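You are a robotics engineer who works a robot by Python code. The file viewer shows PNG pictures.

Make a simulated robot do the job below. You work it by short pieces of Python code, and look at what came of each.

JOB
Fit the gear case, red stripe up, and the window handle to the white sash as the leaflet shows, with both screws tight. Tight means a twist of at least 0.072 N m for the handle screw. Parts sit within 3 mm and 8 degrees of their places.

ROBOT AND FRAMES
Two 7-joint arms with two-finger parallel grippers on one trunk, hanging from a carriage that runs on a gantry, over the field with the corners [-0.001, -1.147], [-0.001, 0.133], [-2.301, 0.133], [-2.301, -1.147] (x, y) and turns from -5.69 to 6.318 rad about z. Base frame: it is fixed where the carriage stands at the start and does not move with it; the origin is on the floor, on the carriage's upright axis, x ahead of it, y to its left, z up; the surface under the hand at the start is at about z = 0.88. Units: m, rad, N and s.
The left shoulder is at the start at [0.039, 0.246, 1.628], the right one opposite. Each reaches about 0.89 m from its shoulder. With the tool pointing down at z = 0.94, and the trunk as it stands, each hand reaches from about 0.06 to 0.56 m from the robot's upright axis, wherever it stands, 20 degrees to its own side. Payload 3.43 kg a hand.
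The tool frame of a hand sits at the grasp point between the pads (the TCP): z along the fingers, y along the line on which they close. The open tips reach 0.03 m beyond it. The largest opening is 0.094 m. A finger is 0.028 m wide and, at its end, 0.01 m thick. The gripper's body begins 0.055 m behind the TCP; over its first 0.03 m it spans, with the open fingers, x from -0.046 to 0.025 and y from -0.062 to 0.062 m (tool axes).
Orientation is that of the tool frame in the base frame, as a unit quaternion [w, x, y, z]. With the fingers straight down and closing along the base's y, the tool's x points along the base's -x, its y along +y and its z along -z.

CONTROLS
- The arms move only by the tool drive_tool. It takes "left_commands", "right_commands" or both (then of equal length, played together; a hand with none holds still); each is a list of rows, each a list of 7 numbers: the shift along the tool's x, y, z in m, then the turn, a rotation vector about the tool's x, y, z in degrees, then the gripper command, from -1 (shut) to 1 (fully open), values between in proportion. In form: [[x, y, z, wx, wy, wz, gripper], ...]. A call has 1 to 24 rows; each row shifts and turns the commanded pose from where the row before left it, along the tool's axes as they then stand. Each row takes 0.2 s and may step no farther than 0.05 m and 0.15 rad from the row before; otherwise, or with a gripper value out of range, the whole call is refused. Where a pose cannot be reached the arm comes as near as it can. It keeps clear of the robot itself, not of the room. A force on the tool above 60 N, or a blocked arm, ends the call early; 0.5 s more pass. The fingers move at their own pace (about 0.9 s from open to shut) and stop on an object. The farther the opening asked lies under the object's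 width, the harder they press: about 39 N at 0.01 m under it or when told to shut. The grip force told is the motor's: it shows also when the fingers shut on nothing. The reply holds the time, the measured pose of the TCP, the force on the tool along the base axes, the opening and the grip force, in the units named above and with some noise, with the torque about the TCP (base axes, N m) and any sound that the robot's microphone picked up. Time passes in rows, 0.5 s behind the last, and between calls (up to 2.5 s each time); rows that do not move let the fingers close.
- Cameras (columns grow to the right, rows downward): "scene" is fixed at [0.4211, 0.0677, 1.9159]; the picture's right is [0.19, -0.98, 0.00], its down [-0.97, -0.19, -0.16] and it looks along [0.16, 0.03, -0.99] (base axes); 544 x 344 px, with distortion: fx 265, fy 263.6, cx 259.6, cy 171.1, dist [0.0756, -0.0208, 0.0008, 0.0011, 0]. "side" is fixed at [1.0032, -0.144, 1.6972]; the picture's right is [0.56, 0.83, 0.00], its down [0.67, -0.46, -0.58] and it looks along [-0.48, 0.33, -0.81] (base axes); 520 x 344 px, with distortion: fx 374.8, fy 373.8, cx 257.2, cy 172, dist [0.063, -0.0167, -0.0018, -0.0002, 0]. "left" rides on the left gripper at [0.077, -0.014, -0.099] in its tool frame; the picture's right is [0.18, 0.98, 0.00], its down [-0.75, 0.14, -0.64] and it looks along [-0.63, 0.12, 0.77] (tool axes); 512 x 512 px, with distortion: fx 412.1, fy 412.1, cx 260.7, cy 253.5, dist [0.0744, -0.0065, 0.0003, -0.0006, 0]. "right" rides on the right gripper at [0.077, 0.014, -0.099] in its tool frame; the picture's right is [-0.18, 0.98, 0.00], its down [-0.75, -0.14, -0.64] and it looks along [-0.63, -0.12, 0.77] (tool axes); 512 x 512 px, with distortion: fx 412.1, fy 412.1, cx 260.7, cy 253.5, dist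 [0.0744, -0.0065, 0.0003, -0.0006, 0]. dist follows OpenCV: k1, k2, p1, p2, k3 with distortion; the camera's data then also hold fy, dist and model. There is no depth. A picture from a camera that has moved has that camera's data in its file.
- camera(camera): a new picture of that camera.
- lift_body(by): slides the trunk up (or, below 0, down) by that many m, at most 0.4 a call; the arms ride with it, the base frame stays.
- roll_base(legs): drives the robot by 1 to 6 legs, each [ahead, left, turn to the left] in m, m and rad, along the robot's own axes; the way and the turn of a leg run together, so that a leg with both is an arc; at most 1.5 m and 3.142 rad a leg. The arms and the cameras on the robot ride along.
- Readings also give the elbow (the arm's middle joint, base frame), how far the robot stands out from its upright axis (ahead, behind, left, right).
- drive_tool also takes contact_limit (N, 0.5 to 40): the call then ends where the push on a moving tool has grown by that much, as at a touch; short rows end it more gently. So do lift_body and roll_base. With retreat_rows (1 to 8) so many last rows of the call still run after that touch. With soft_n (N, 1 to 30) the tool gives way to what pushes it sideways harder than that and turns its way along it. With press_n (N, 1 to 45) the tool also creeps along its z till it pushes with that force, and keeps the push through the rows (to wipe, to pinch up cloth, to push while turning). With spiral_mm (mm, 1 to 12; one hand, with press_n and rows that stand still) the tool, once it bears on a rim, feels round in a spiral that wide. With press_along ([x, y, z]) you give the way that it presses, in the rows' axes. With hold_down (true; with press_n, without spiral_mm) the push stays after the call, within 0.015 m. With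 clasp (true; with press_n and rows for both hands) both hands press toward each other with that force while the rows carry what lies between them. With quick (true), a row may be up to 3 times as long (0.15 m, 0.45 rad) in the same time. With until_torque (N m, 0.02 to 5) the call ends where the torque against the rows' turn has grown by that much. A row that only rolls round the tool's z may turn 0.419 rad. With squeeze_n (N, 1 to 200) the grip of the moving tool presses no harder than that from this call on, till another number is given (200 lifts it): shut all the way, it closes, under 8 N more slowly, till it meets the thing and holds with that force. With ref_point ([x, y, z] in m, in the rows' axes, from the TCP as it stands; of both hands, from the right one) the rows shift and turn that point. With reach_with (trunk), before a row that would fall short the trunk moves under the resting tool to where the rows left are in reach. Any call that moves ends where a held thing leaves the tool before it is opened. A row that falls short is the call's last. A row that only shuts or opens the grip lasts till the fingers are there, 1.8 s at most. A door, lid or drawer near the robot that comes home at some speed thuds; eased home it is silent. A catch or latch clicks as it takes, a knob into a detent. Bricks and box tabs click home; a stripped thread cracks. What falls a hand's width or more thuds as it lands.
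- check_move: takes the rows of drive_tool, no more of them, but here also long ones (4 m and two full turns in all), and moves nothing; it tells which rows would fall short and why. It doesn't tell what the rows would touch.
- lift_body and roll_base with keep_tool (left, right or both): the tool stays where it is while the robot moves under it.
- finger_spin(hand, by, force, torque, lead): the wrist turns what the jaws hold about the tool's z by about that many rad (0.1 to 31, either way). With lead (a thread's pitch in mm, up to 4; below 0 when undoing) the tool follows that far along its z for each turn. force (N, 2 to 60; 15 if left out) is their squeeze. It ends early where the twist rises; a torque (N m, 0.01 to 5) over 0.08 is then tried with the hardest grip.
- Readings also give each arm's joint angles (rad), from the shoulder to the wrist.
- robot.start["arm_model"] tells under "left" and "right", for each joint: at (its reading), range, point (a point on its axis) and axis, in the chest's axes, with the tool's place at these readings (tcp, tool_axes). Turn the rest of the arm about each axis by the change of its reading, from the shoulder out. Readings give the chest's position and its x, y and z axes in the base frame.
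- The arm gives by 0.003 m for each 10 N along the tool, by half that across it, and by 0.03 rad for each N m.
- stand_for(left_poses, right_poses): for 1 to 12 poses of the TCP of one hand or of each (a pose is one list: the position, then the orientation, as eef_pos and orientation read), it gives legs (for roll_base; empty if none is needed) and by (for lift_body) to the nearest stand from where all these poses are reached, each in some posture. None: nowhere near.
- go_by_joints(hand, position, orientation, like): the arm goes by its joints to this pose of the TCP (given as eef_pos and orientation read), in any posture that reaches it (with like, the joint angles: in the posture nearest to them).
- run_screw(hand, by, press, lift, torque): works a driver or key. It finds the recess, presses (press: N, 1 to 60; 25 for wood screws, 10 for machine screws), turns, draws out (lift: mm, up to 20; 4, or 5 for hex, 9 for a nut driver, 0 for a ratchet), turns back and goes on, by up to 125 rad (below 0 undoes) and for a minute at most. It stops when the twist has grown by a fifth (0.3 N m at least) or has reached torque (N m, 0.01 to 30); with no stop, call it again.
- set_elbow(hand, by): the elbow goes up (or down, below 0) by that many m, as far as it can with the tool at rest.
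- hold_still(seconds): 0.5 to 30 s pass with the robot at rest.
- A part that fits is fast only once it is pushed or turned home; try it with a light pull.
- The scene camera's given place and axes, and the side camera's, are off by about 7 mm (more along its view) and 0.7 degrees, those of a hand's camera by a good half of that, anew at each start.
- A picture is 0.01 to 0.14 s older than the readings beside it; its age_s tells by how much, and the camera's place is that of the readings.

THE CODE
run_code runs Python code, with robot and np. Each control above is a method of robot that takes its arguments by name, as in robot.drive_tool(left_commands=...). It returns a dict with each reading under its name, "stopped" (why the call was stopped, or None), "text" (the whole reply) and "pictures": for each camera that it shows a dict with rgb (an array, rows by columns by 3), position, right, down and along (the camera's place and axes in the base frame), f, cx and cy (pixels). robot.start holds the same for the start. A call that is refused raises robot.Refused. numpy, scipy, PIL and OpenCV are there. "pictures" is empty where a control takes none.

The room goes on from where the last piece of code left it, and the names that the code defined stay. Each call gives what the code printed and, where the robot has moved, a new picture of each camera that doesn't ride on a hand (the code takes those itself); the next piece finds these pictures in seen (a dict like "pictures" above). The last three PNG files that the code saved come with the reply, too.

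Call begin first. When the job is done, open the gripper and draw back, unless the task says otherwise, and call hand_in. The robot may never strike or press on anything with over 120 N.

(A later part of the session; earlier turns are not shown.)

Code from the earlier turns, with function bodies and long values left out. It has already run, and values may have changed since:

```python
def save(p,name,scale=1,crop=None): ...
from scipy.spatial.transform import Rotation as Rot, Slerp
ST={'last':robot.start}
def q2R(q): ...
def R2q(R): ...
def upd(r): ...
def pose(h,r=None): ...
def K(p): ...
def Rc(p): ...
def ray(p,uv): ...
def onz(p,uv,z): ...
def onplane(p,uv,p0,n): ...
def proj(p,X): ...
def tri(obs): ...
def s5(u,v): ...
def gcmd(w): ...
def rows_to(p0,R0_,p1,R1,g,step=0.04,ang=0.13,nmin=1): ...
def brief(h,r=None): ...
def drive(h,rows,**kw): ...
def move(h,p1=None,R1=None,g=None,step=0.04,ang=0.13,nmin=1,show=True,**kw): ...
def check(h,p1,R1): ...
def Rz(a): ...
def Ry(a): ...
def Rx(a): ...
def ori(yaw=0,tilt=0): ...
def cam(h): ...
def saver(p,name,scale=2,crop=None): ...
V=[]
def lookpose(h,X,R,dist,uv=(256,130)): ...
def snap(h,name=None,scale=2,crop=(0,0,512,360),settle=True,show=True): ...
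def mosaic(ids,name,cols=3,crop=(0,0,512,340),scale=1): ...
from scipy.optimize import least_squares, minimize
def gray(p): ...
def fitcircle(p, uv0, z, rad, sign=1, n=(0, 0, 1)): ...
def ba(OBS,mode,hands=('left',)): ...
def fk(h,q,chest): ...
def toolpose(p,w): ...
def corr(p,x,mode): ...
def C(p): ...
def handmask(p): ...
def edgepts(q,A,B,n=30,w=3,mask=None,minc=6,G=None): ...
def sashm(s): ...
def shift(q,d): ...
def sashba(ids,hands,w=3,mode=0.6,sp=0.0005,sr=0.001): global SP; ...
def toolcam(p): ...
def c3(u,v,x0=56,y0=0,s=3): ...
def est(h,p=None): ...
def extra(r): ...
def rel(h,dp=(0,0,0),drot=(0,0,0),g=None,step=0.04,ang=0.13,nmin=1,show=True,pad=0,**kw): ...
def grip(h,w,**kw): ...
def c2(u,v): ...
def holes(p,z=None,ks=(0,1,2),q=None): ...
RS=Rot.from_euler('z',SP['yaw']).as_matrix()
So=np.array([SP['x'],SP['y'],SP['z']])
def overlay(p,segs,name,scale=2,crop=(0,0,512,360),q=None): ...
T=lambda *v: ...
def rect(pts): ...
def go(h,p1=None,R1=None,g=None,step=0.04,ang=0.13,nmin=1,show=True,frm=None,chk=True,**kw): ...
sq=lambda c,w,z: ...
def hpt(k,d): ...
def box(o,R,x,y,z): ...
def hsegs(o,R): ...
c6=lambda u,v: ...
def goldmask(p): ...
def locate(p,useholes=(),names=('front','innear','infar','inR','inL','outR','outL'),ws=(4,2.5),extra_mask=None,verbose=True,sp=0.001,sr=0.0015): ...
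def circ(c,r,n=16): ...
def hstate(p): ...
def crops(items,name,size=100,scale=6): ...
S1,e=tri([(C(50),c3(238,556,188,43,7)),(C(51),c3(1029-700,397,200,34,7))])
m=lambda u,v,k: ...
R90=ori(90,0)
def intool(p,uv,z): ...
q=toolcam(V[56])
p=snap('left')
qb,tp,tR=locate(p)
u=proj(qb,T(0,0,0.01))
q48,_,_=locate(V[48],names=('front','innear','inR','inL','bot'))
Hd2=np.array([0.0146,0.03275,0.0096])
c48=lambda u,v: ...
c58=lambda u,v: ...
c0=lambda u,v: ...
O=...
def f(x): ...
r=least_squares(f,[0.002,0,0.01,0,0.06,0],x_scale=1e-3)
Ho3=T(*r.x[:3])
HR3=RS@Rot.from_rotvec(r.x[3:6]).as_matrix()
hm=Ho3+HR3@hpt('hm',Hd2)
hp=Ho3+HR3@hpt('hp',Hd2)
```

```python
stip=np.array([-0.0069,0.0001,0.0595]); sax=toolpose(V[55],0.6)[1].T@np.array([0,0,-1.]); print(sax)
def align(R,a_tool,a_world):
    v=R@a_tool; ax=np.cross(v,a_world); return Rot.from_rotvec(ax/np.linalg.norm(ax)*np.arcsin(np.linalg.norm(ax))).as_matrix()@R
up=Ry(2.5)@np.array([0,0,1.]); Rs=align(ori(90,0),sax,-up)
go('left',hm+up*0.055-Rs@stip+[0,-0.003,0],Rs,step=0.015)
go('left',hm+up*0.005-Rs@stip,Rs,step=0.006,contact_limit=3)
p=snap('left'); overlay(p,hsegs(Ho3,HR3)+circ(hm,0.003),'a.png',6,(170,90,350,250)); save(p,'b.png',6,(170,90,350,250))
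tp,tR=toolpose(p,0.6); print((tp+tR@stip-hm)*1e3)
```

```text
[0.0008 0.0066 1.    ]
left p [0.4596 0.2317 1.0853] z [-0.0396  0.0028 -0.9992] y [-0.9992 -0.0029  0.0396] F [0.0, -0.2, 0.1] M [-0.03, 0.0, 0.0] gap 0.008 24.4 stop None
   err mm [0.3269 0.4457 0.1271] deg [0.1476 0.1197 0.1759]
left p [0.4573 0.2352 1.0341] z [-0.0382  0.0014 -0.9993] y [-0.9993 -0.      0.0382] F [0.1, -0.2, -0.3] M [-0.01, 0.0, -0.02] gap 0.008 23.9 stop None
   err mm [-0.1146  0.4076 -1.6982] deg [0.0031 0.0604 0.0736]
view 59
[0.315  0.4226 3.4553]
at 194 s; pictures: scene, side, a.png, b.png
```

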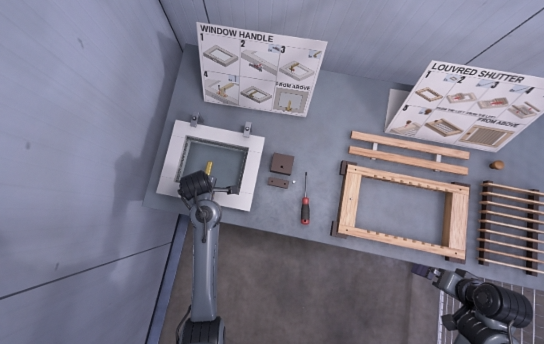

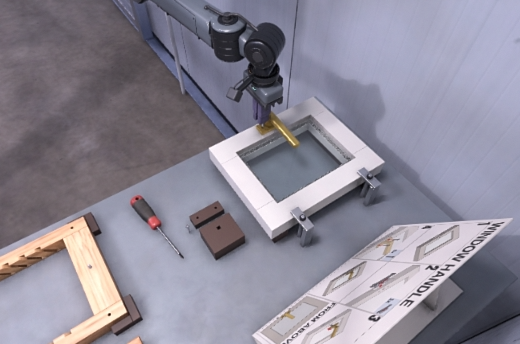

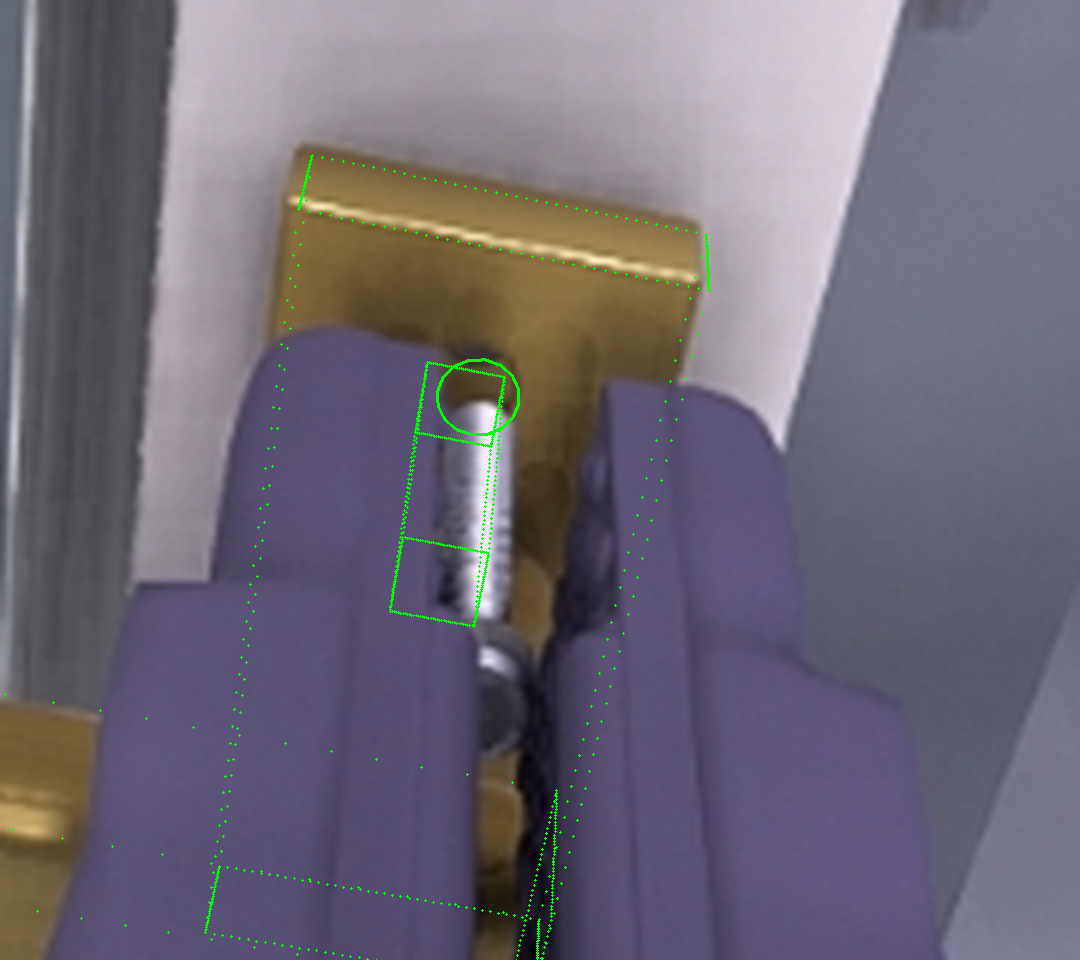

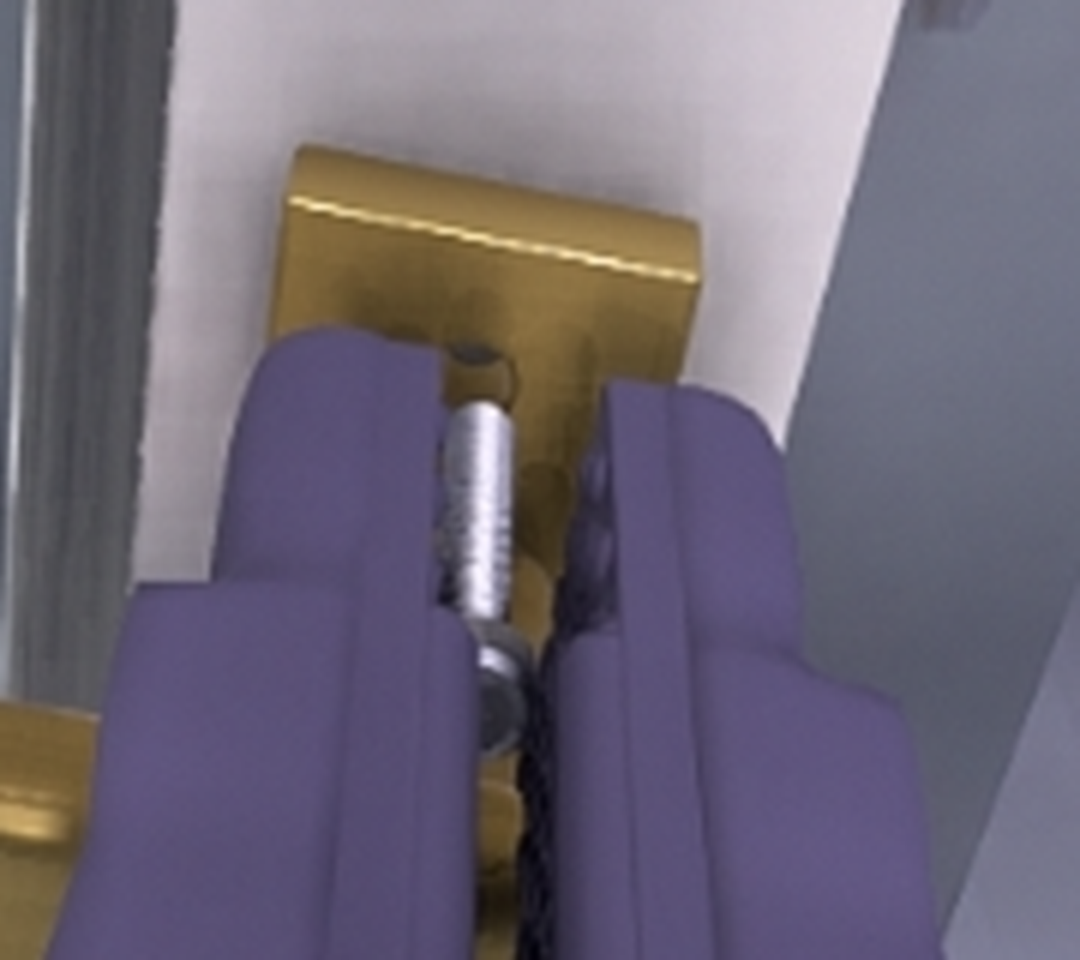

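```python
rel('left',[0.0002,-0.0005,0],show=False)
rel('left',-up*0.004,step=0.001,contact_limit=2)
p=snap('left'); save(p,'a.png',6,(170,90,350,250)); tp,tR=toolpose(p,0.6); print((tp+tR@stip-hm)*1e3,ST['last']['left_mean force'])
rel('left',-up*0.006,step=0.001,contact_limit=2)
p=snap('left'); save(p,'b.png',6,(170,90,350,250)); tp,tR=toolpose(p,0.6); print((tp+tR@stip-hm)*1e3,ST['last']['left_mean force'])
```

```text
left p [0.4593 0.2346 1.0322] z [-0.0339 -0.0057 -0.9994] y [-0.9994  0.0001  0.0339] F [-0.8, 0.6, -0.2] M [0.04, 0.01, 0.01] gap 0.008 23.8 stop None
view 60
[ 0.9823 -0.4728  1.263 ] [0.04, 0.3, -0.2]
left p [0.4569 0.2336 1.0265] z [-0.0382 -0.0071 -0.9992] y [-0.9993  0.0001  0.0382] F [0.3, -0.3, -0.1] M [-0.01, -0.01, 0.01] gap 0.008 24.0 stop None
view 61
[-0.2467 -1.6774 -4.4256] [0.01, 0.43, 0.27]
at 198 s; pictures: scene, side, a.png, b.png
```

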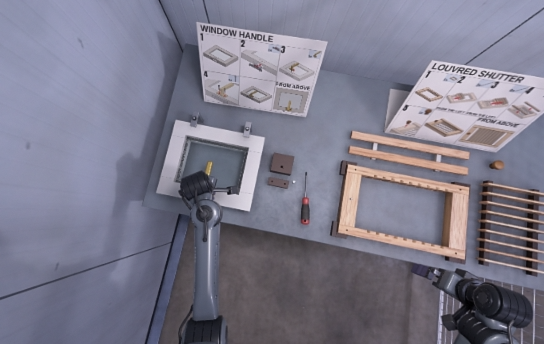

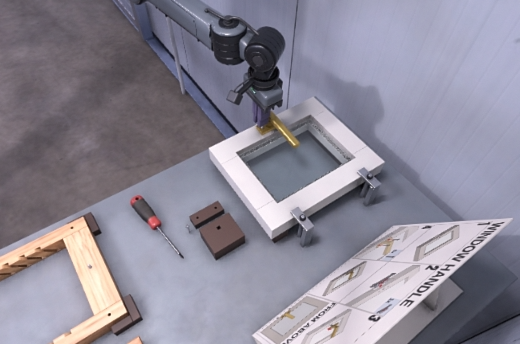

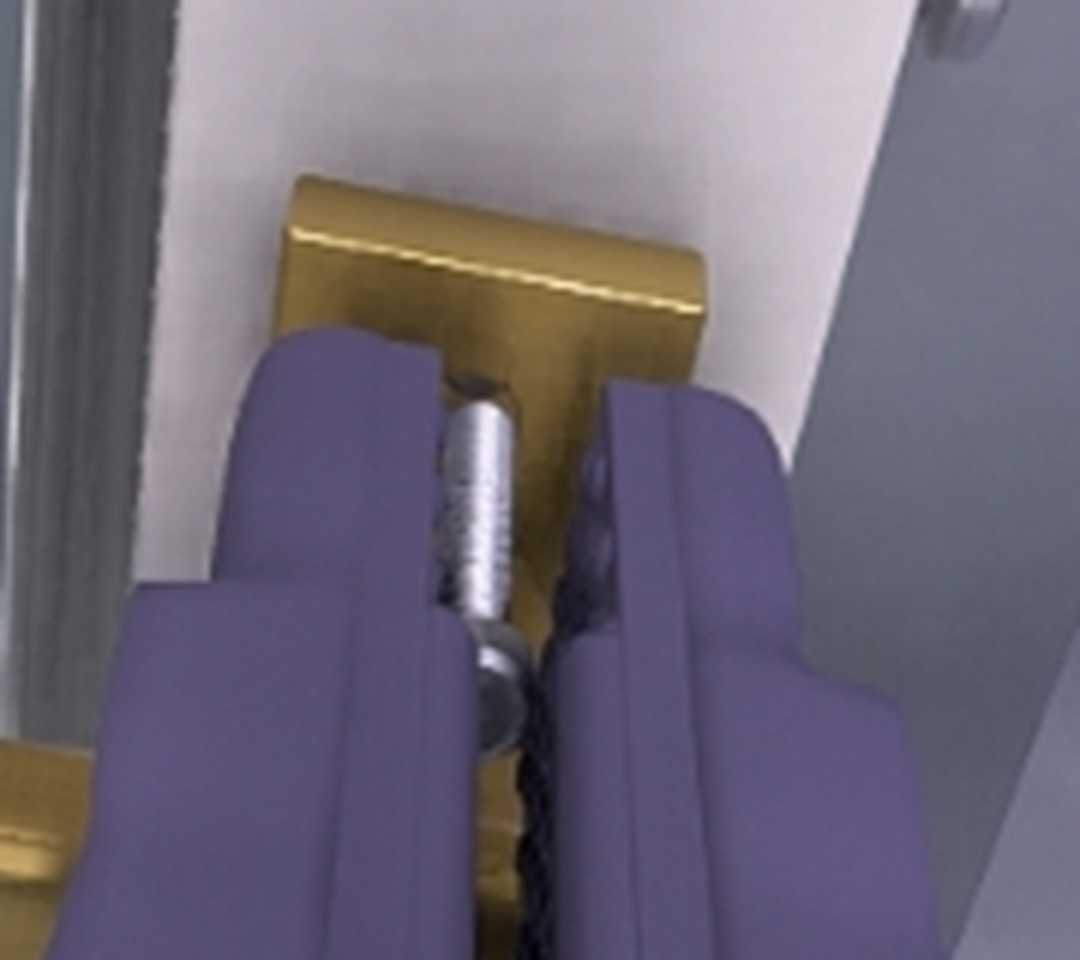

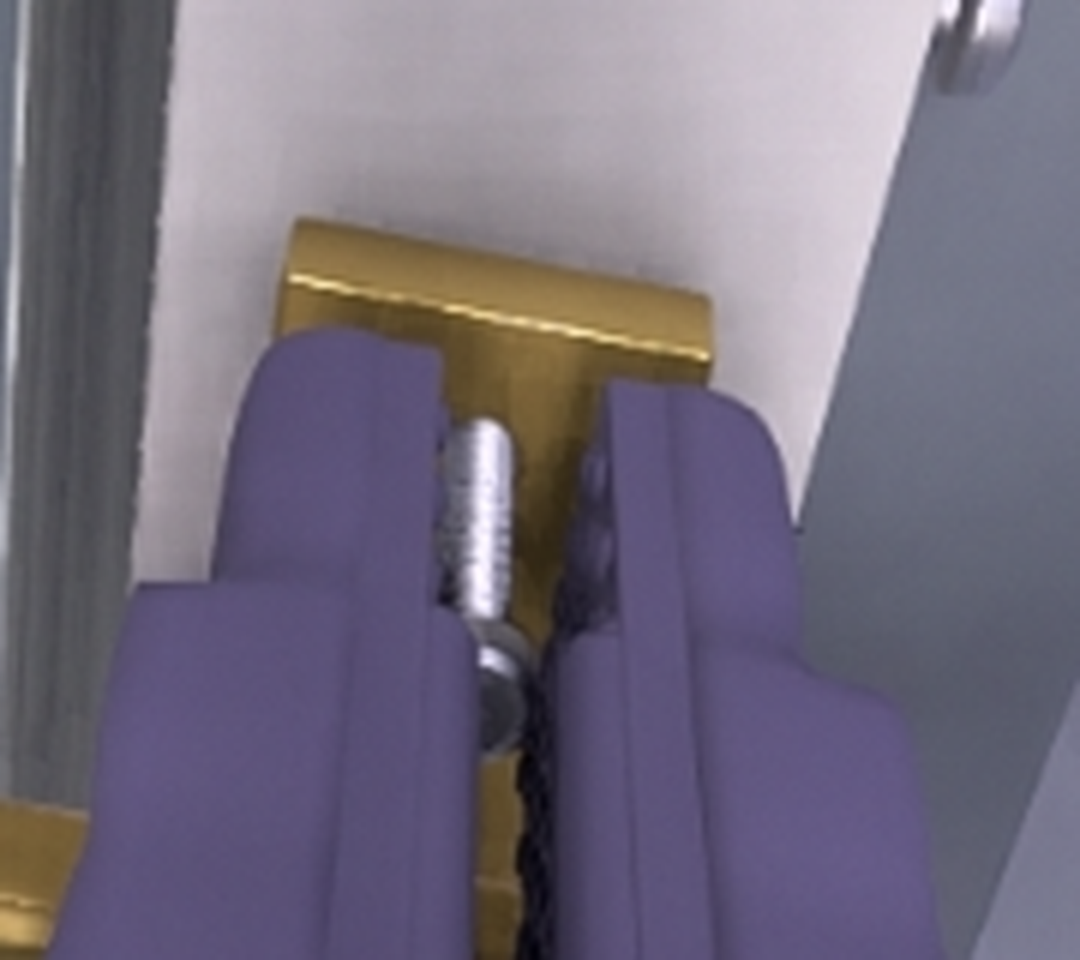

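```python
rel('left',-up*0.011+[0,0.0005,0],step=0.001,contact_limit=2.5)
p=snap('left'); tp,tR=toolpose(p,0.6); print((tp+tR@stip-hm)*1e3,ST['last']['left_mean force']); save(p,'a.png',6,(170,110,350,270))
if not ST['last'].get('stopped'):
    rel('left',-up*0.0115,step=0.001,contact_limit=2.5)
    p=snap('left'); tp,tR=toolpose(p,0.6); print((tp+tR@stip-hm)*1e3,ST['last']['left_mean force']); save(p,'b.png',6,(170,110,350,270))
```

```text
left p [0.4586 0.2341 1.0151] z [-0.0382 -0.0071 -0.9992] y [-0.9993  0.0001  0.0382] F [0.6, 0.4, 0.0] M [0.0, 0.01, -0.03] gap 0.008 24.0 stop None
view 62
[  0.617   -1.3414 -15.8428] [-0.22, 0.27, -0.03]
left p [0.4559 0.2354 1.0024] z [-0.0382 -0.0071 -0.9992] y [-0.9993 -0.0027  0.0382] F [-0.5, 0.4, -0.4] M [0.0, -0.01, -0.01] gap 0.008 23.8 stop None
view 63
[ -0.6882   0.0372 -28.3037] [0.46, 0.23, -0.31]
at 204 s; pictures: scene, side, a.png, b.png
```

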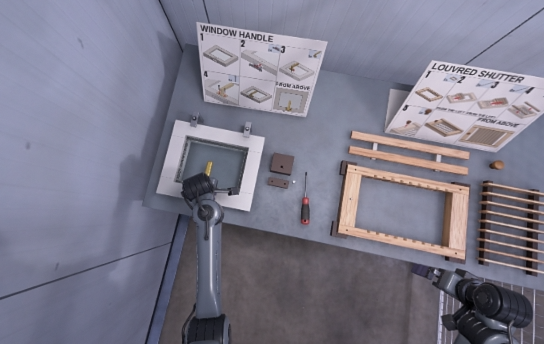

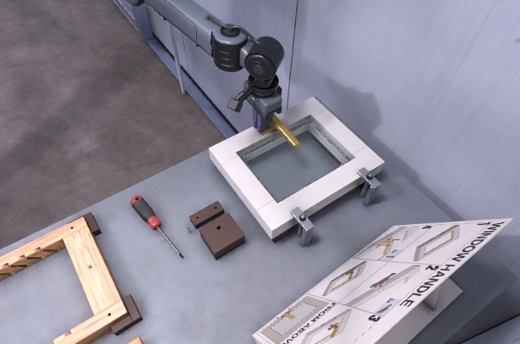

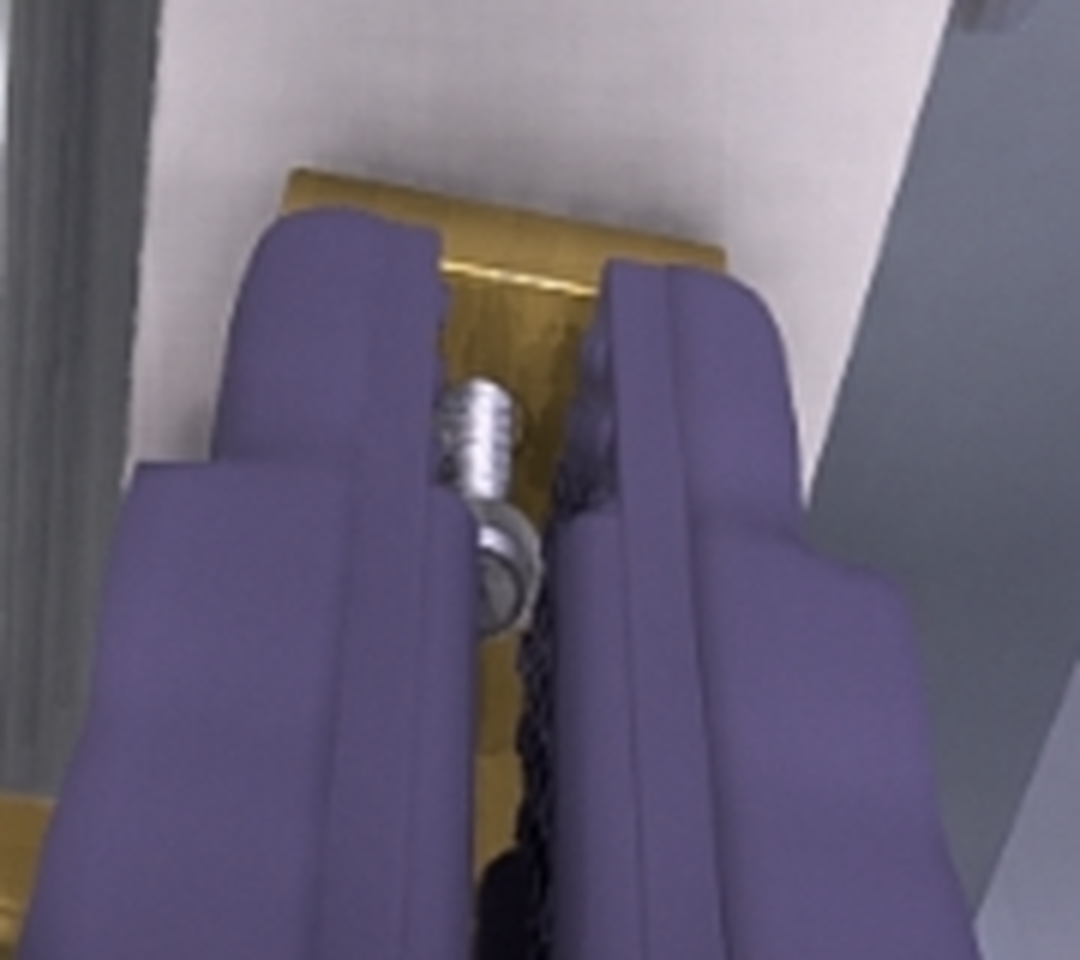

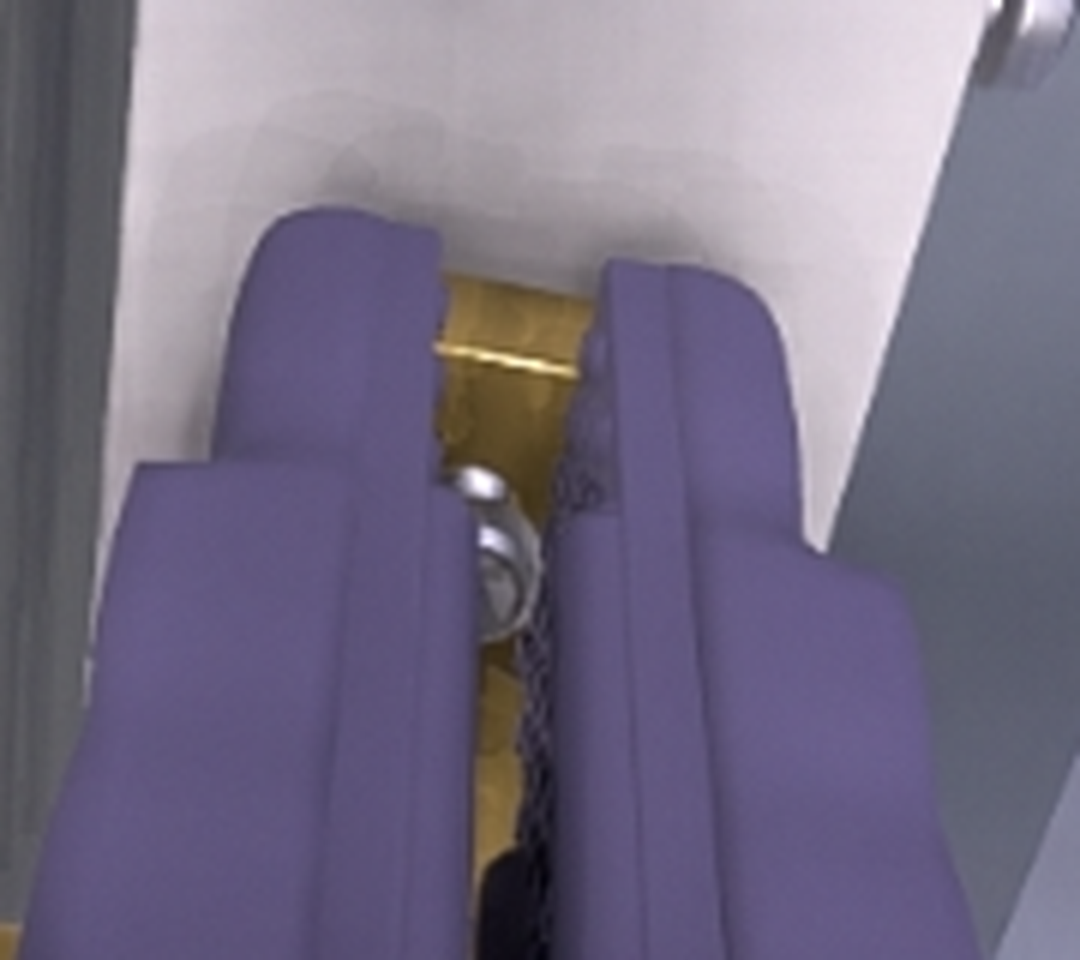

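```python
grip('left',0.018)
p=snap('left'); save(p,'a.png',6,(170,110,350,270))
rel('left',[0,-0.002,0.012],step=0.004,contact_limit=3)
rel('left',[0,0,0.045],step=0.008,contact_limit=3)
grip('left',0.05)
p=snap('left'); save(p,'b.png',6,(170,40,350,200))
```

```text
left p [0.456  0.2354 1.0024] z [-0.0382 -0.0071 -0.9992] y [-0.9993  0.0001  0.0382] F [0.7, 0.2, 0.8] M [-0.03, 0.01, 0.01] gap 0.0179 0.0 stop None
view 64
left p [0.4561 0.2316 1.0151] z [-0.0353 -0.0042 -0.9994] y [-0.9994  0.0001  0.0353] F [-0.3, 1.1, 0.0] M [0.03, -0.02, 0.0] gap 0.0179 0.0 stop None
left p [0.4567 0.2326 1.0611] z [-0.0353 -0.0042 -0.9994] y [-0.9994  0.0001  0.0353] F [0.3, -0.4, -1.0] M [0.01, 0.0, 0.06] gap 0.0179 0.1 stop None
left p [0.4564 0.2325 1.0608] z [-0.0339 -0.0057 -0.9994] y [-0.9994  0.0001  0.0339] F [-0.5, -0.2, 0.1] M [0.0, -0.02, 0.03] gap 0.0496 0.0 stop None
view 65
at 210 s; pictures: scene, side, a.png, b.png
```

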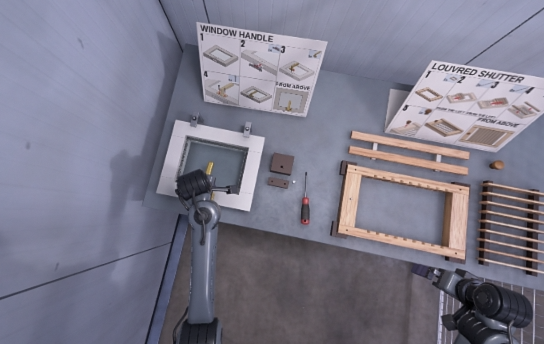

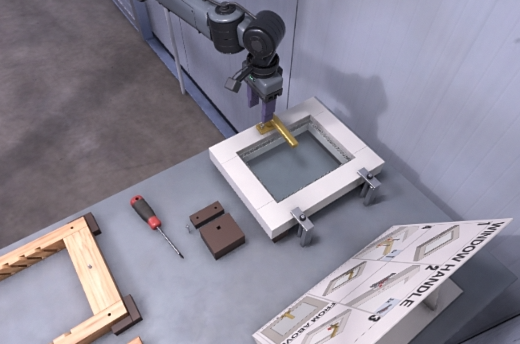

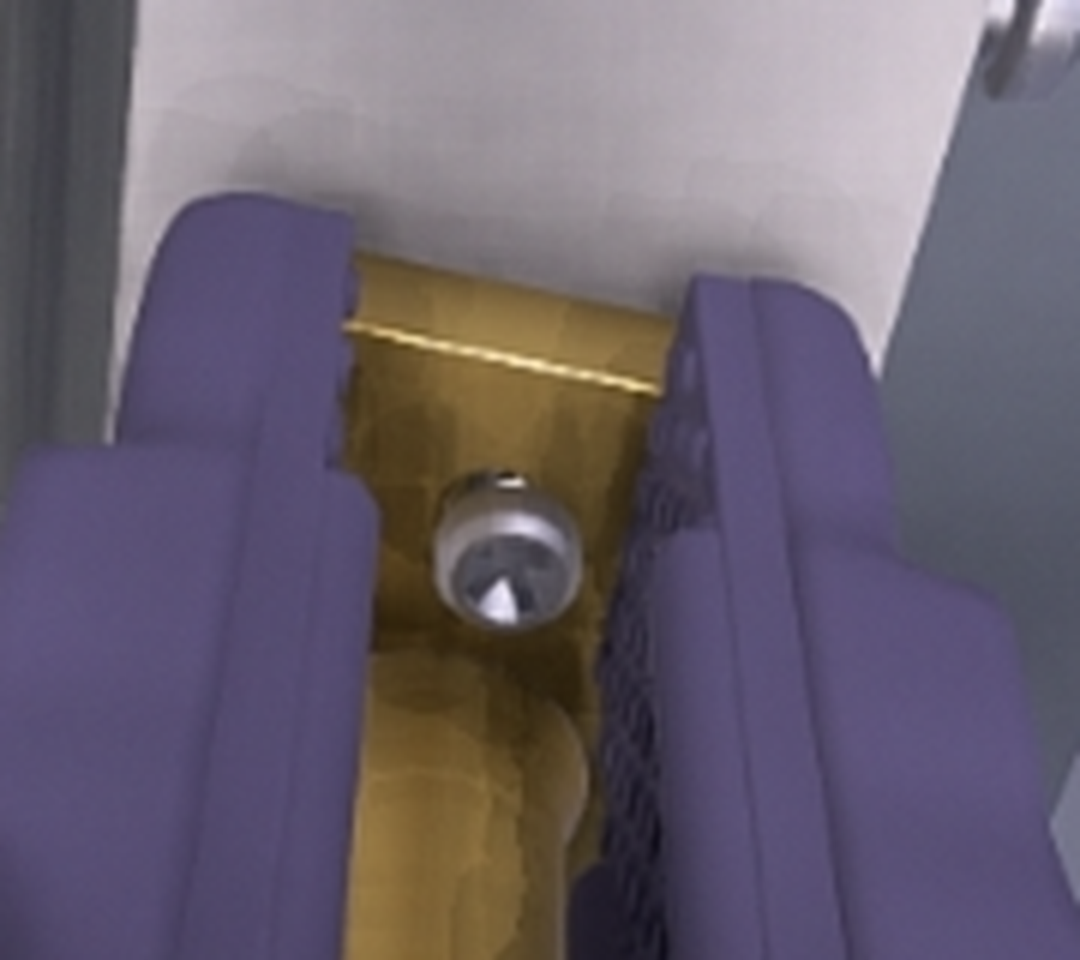

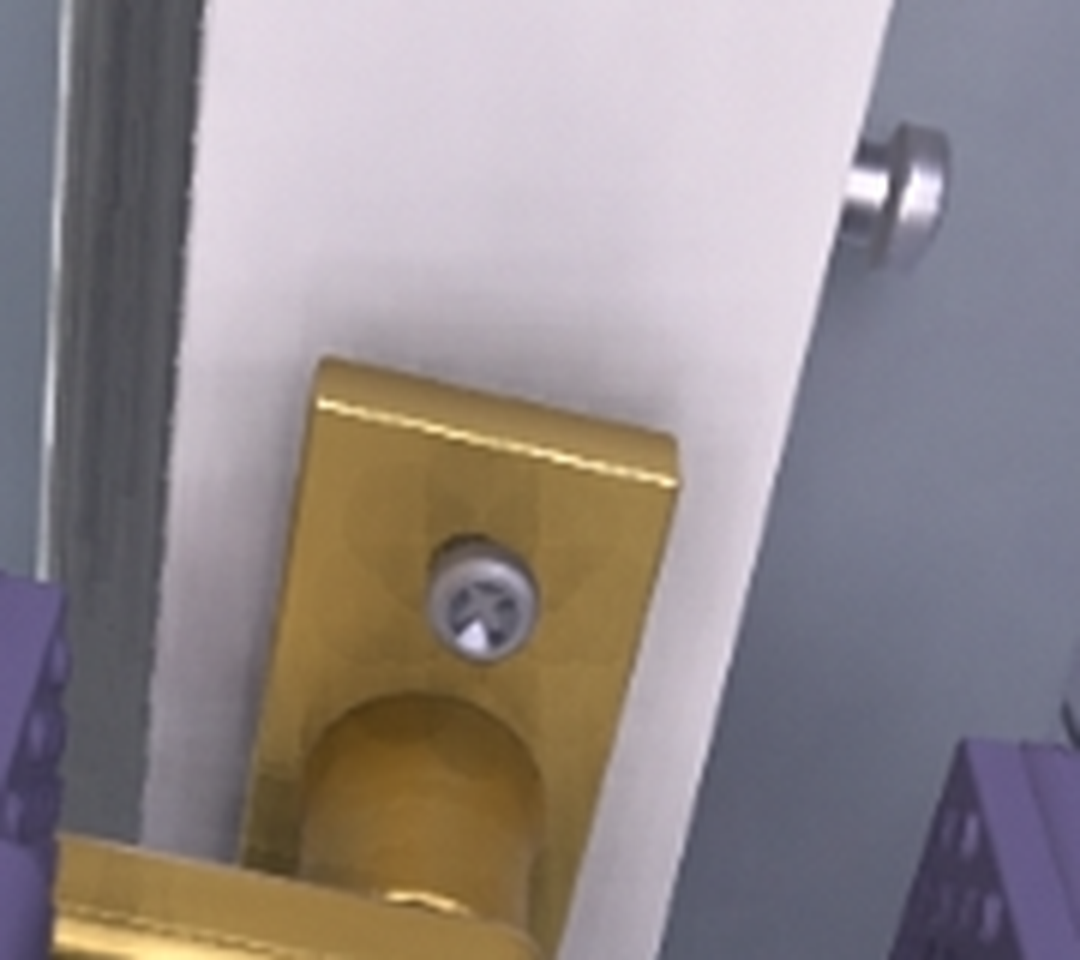

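```python
go('left',[0.47,0.20,1.09],R90,g=gcmd(0.028))
go('left',[0.564,-0.048,1.05],ori(0,0))
go('left',[0.5706-0.0068,-0.0485,0.958],ori(0,0),step=0.012,contact_limit=4)
p=snap('left','a.png'); crops([(len(V)-1,S1)],'b.png',80,10)
```

```text
left p [0.4695 0.1994 1.0895] z [ 0.0028  0.0057 -1.    ] y [-1.     -0.0028 -0.0028] F [0.1, -0.3, -0.3] M [0.0, 0.02, -0.03] gap 0.03 0.1 stop None
   err mm [-0.2092 -0.488  -0.3989] deg [ 0.3047 -0.1258  0.1052]
left p [ 0.5634 -0.0483  1.051 ] z [-0.004  0.    -1.   ] y [ 0.008  1.    -0.   ] F [0.0, 0.9, 1.2] M [-0.04, 0.04, -0.02] gap 0.0279 0.0 stop None
   err mm [-1.6553 -0.9843 -0.1278] deg [-0.0267  0.2568 -0.4802]
left p [ 0.5653 -0.0475  0.9598] z [-0.002 -0.    -1.   ] y [-0.002  1.     0.   ] F [-0.3, -0.2, -0.3] M [0.01, -0.05, -0.02] gap 0.0279 0.1 stop None
   err mm [0.8435 1.0703 1.1931] deg [-0.0301  0.1349  0.1371]
view 66
66 origin 205 137
at 219 s; pictures: scene, side, a.png, b.png
```

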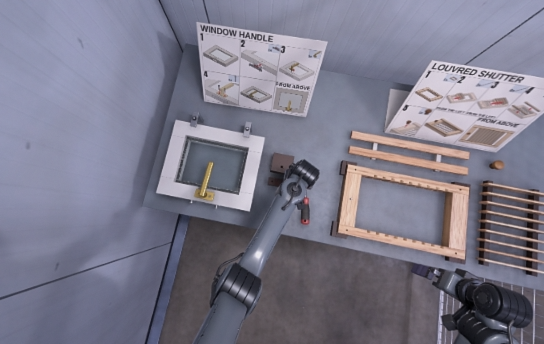

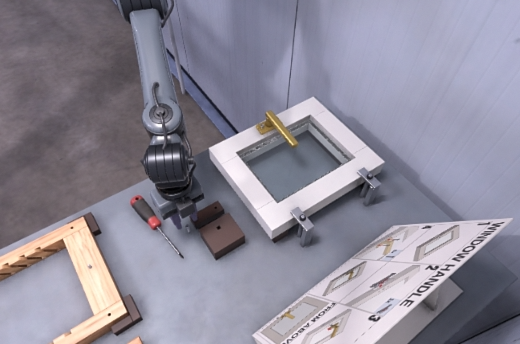

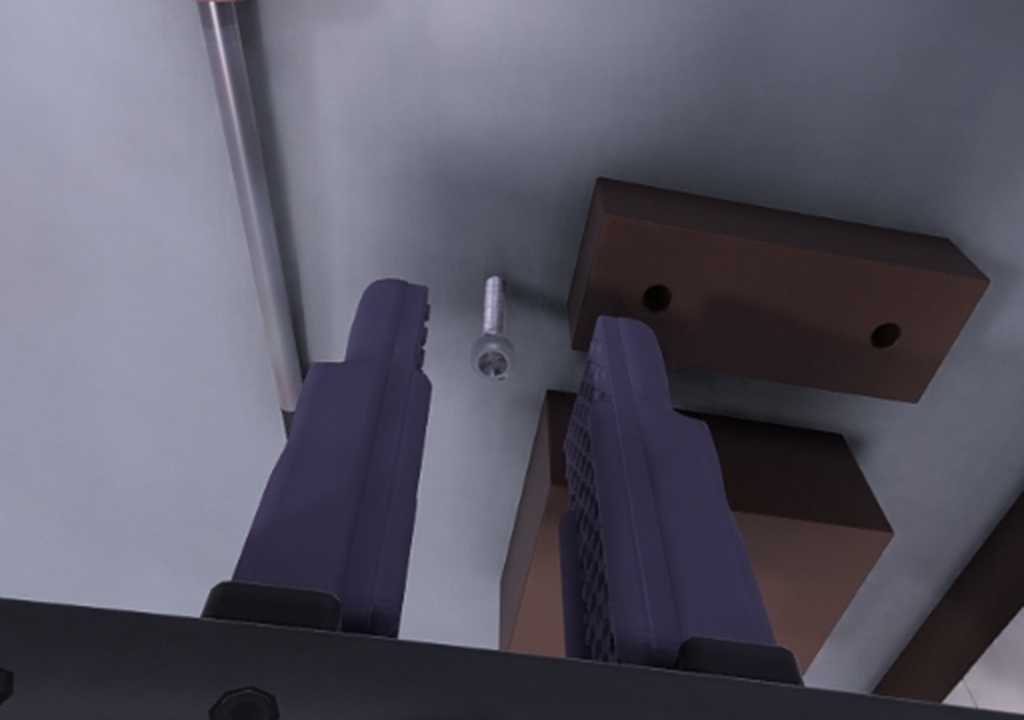

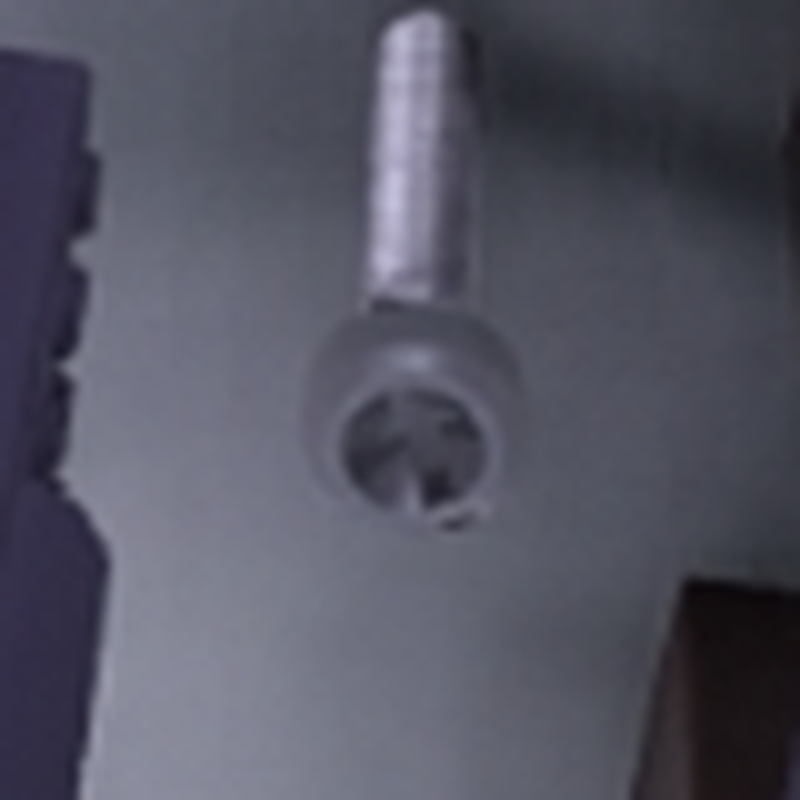

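```python
t,X,tp,tR=intool(V[66],c3(412,452,205,137,10),0.9157); print(t*1e3,X)
d=X-(tp+tR@np.array([-0.0068,0,0.0235])); print(d*1e3)
rel('left',[d[0],d[1],0],show=False)
rel('left',[0,0,d[2]],step=0.004,contact_limit=3)
p=snap('left','a.png'); save(p,'b.png',10,(209,166,289,246))
```

```text
[-8.1617 -0.5732 43.6796] [ 0.573  -0.0479  0.9157]
[  1.3172  -0.5784 -20.1824]
left p [ 0.5666 -0.0475  0.9391] z [-0.004 -0.    -1.   ] y [-0.004  1.     0.   ] F [0.2, -0.3, -0.3] M [-0.01, 0.01, 0.03] gap 0.0279 0.1 stop None
view 67
at 222 s; pictures: scene, side, a.png, b.png
```

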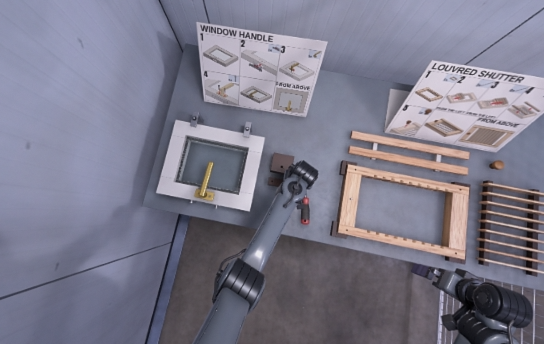

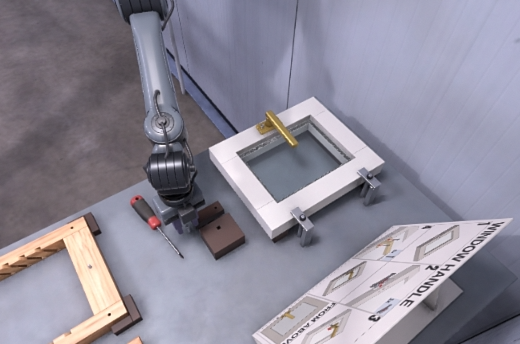

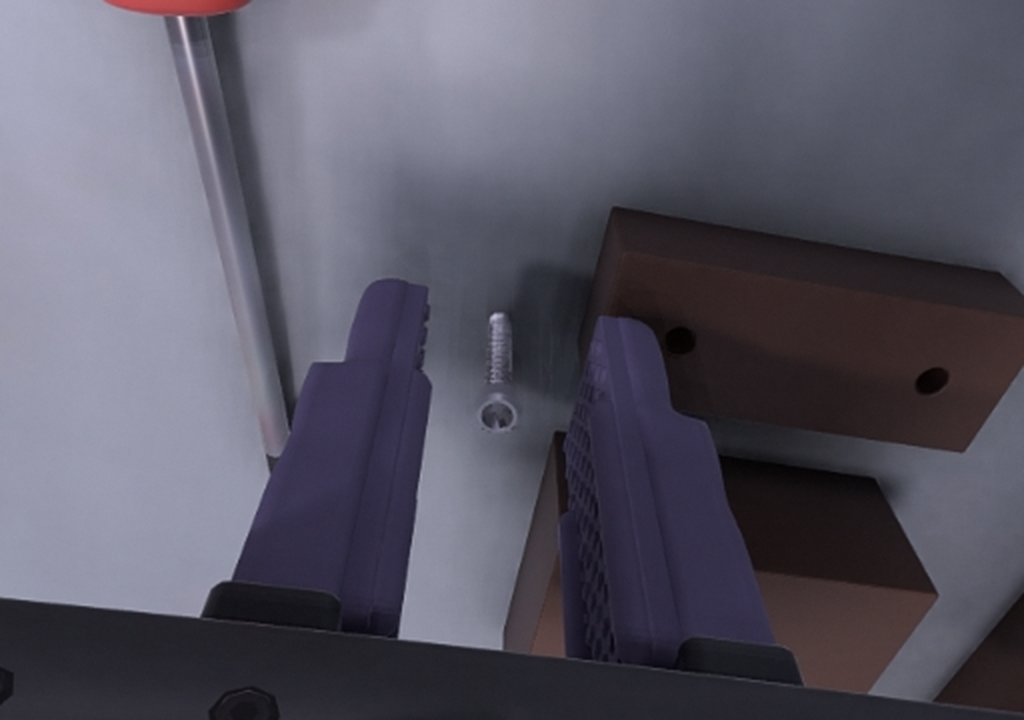

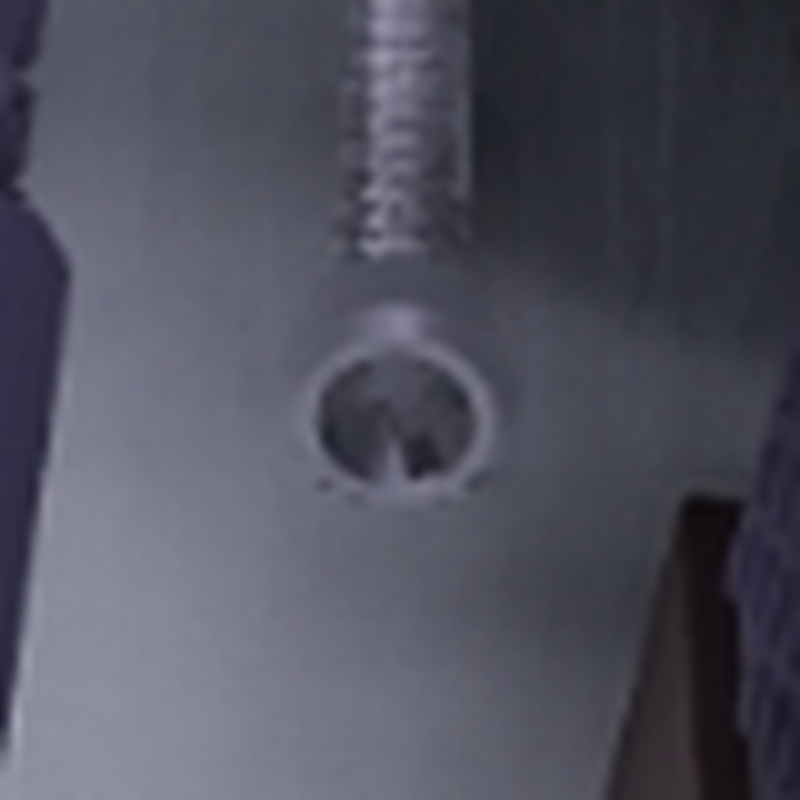

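```python
t,X,tp,tR=intool(V[67],c3(397,418,209,166,10),0.9157); print(t*1e3)
rel('left',tR[:,1]*0.0004,show=False)
grip('left',0,squeeze_n=5)
grip('left',0,squeeze_n=20)
p=snap('left'); save(p,'a.png',6,(190,120,310,240)); i_sc=len(V)-1
rel('left',[0,0,0.02],step=0.004,show=False)
rel('left',[0,0,0.12],step=0.02)
p=snap('left'); save(p,'b.png',6,(190,120,310,240))
sax2=toolpose(V[i_sc],0.6)[1].T@np.array([0,0,-1.])
Rs2=align(ori(-90,0),sax2,-up); Pt=hp-Rs2@stip
p0,R0_=est('left')
rows=rows_to(p0,R0_,Pt+up*0.06,Rs2,-1,0.06,0.2)+[[0,0,0.03,0,0,0,-1]]*3
print(robot.check_move(left_commands=rows)['text'])
```

```text
[-5.7106  0.3938 22.0511]
left p [ 0.5664 -0.0474  0.9391] z [ 0.002 -0.004 -1.   ] y [-0.004  1.    -0.004] F [-0.4, -0.4, 0.5] M [0.0, 0.0, 0.03] gap 0.0088 3.1 stop None
left p [ 0.5664 -0.0474  0.9391] z [ 0.002 -0.004 -1.   ] y [-0.004  1.    -0.004] F [0.7, -0.2, 0.4] M [-0.01, 0.02, 0.03] gap 0.0082 26.2 stop None
view 68
left p [ 0.5673 -0.0481  1.0784] z [ 0.002 -0.004 -1.   ] y [-0.002  1.    -0.004] F [0.6, 0.4, -0.1] M [0.01, -0.04, -0.01] gap 0.008 26.2 stop None
view 69
every row is in reach
at 228 s; pictures: scene, side, a.png, b.png
```

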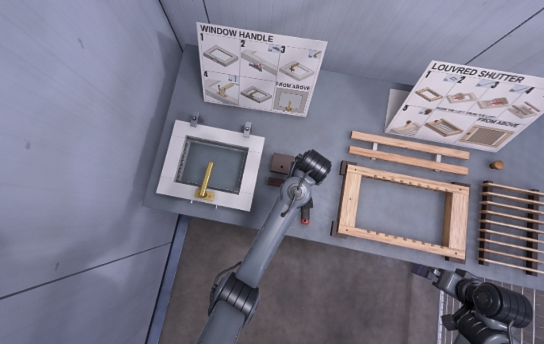

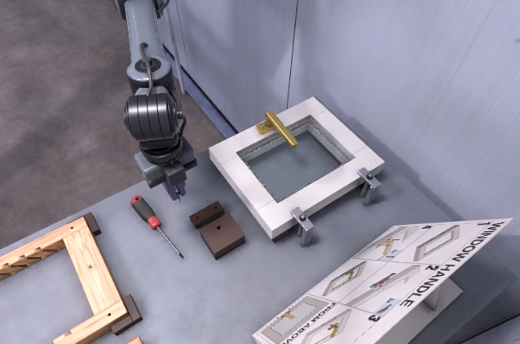

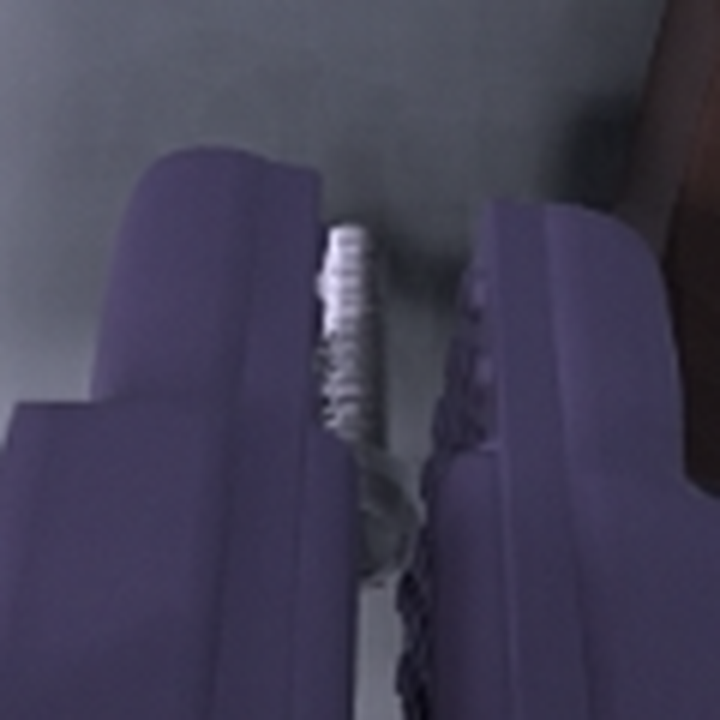

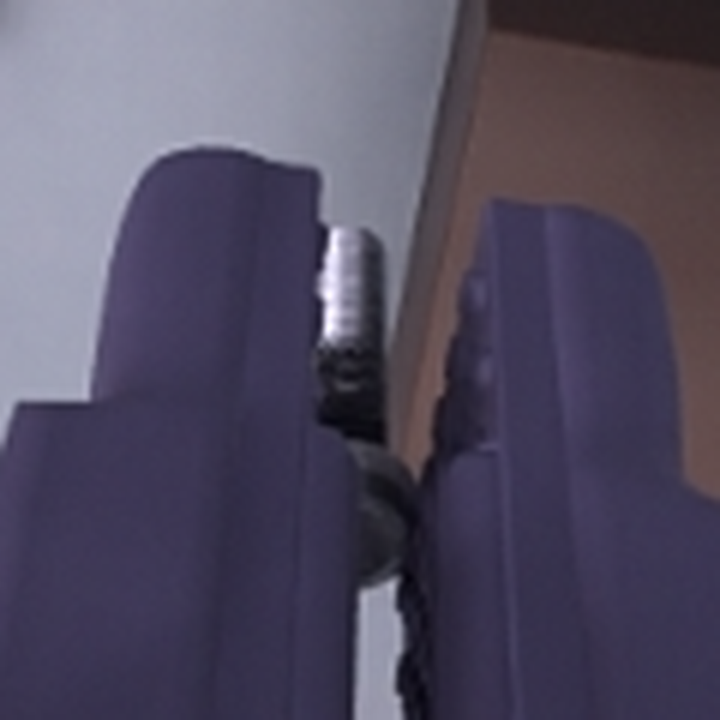

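```python
q=toolcam(V[69]); a=onplane(q,c3(352,227,190,120,6),[0,0,0.0588],[0,0,1]); print(a*1e3)
stip2=a+np.array([-0.0019,-0.0001,0]); print(stip2*1e3)
go('left',[0.50,0.10,1.095],ori(-45,0),step=0.03,ang=0.1)
go('left',[0.457,0.258,1.095],Rs2,step=0.03,ang=0.1)
p=snap('left'); qc,tp,tR=locate(p); overlay(p,hsegs(Ho3,HR3)+circ(hp,0.003),'a.png',6,(150,0,350,170),q=qc); save(p,'b.png',6,(150,0,350,170)); print(ST['last']['left_joint angles'],ST['last']['stands out'])
```

```text
[-5.1784 -0.287  58.8   ]
[-7.0784 -0.387  58.8   ]
left p [0.5007 0.1007 1.0964] z [ 0.0037 -0.0015 -1.    ] y [0.7048 0.7094 0.0015] F [-0.6, -0.2, 0.2] M [0.01, 0.05, -0.02] gap 0.008 25.8 stop None
   err mm [-0.8814  1.1975  0.5256] deg [-0.1664 -0.1232  0.1559]
left p [0.4585 0.2582 1.095 ] z [-0.0481 -0.0056 -0.9988] y [ 0.9988 -0.003  -0.0481] F [-0.8, 0.6, -0.5] M [-0.02, -0.01, 0.0] gap 0.008 25.3 stop None
   err mm [0.6612 0.1428 0.1723] deg [-0.0812  0.0665 -0.0657]
view 70
locate d [ 0.3328 -0.1573  0.1109  0.676   0.1372 -0.6442] sd [0.2072 0.4641 0.5283] {'front': 11, 'innear': 7, 'inR': 27, 'outR': 20} rms 0.25
[0.098, -0.11, 0.991, 1.784, -0.679, -1.841, -1.539] [0.498, 0.094, 0.591, 0.307]
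at 233 s; pictures: scene, side, a.png, b.png
```

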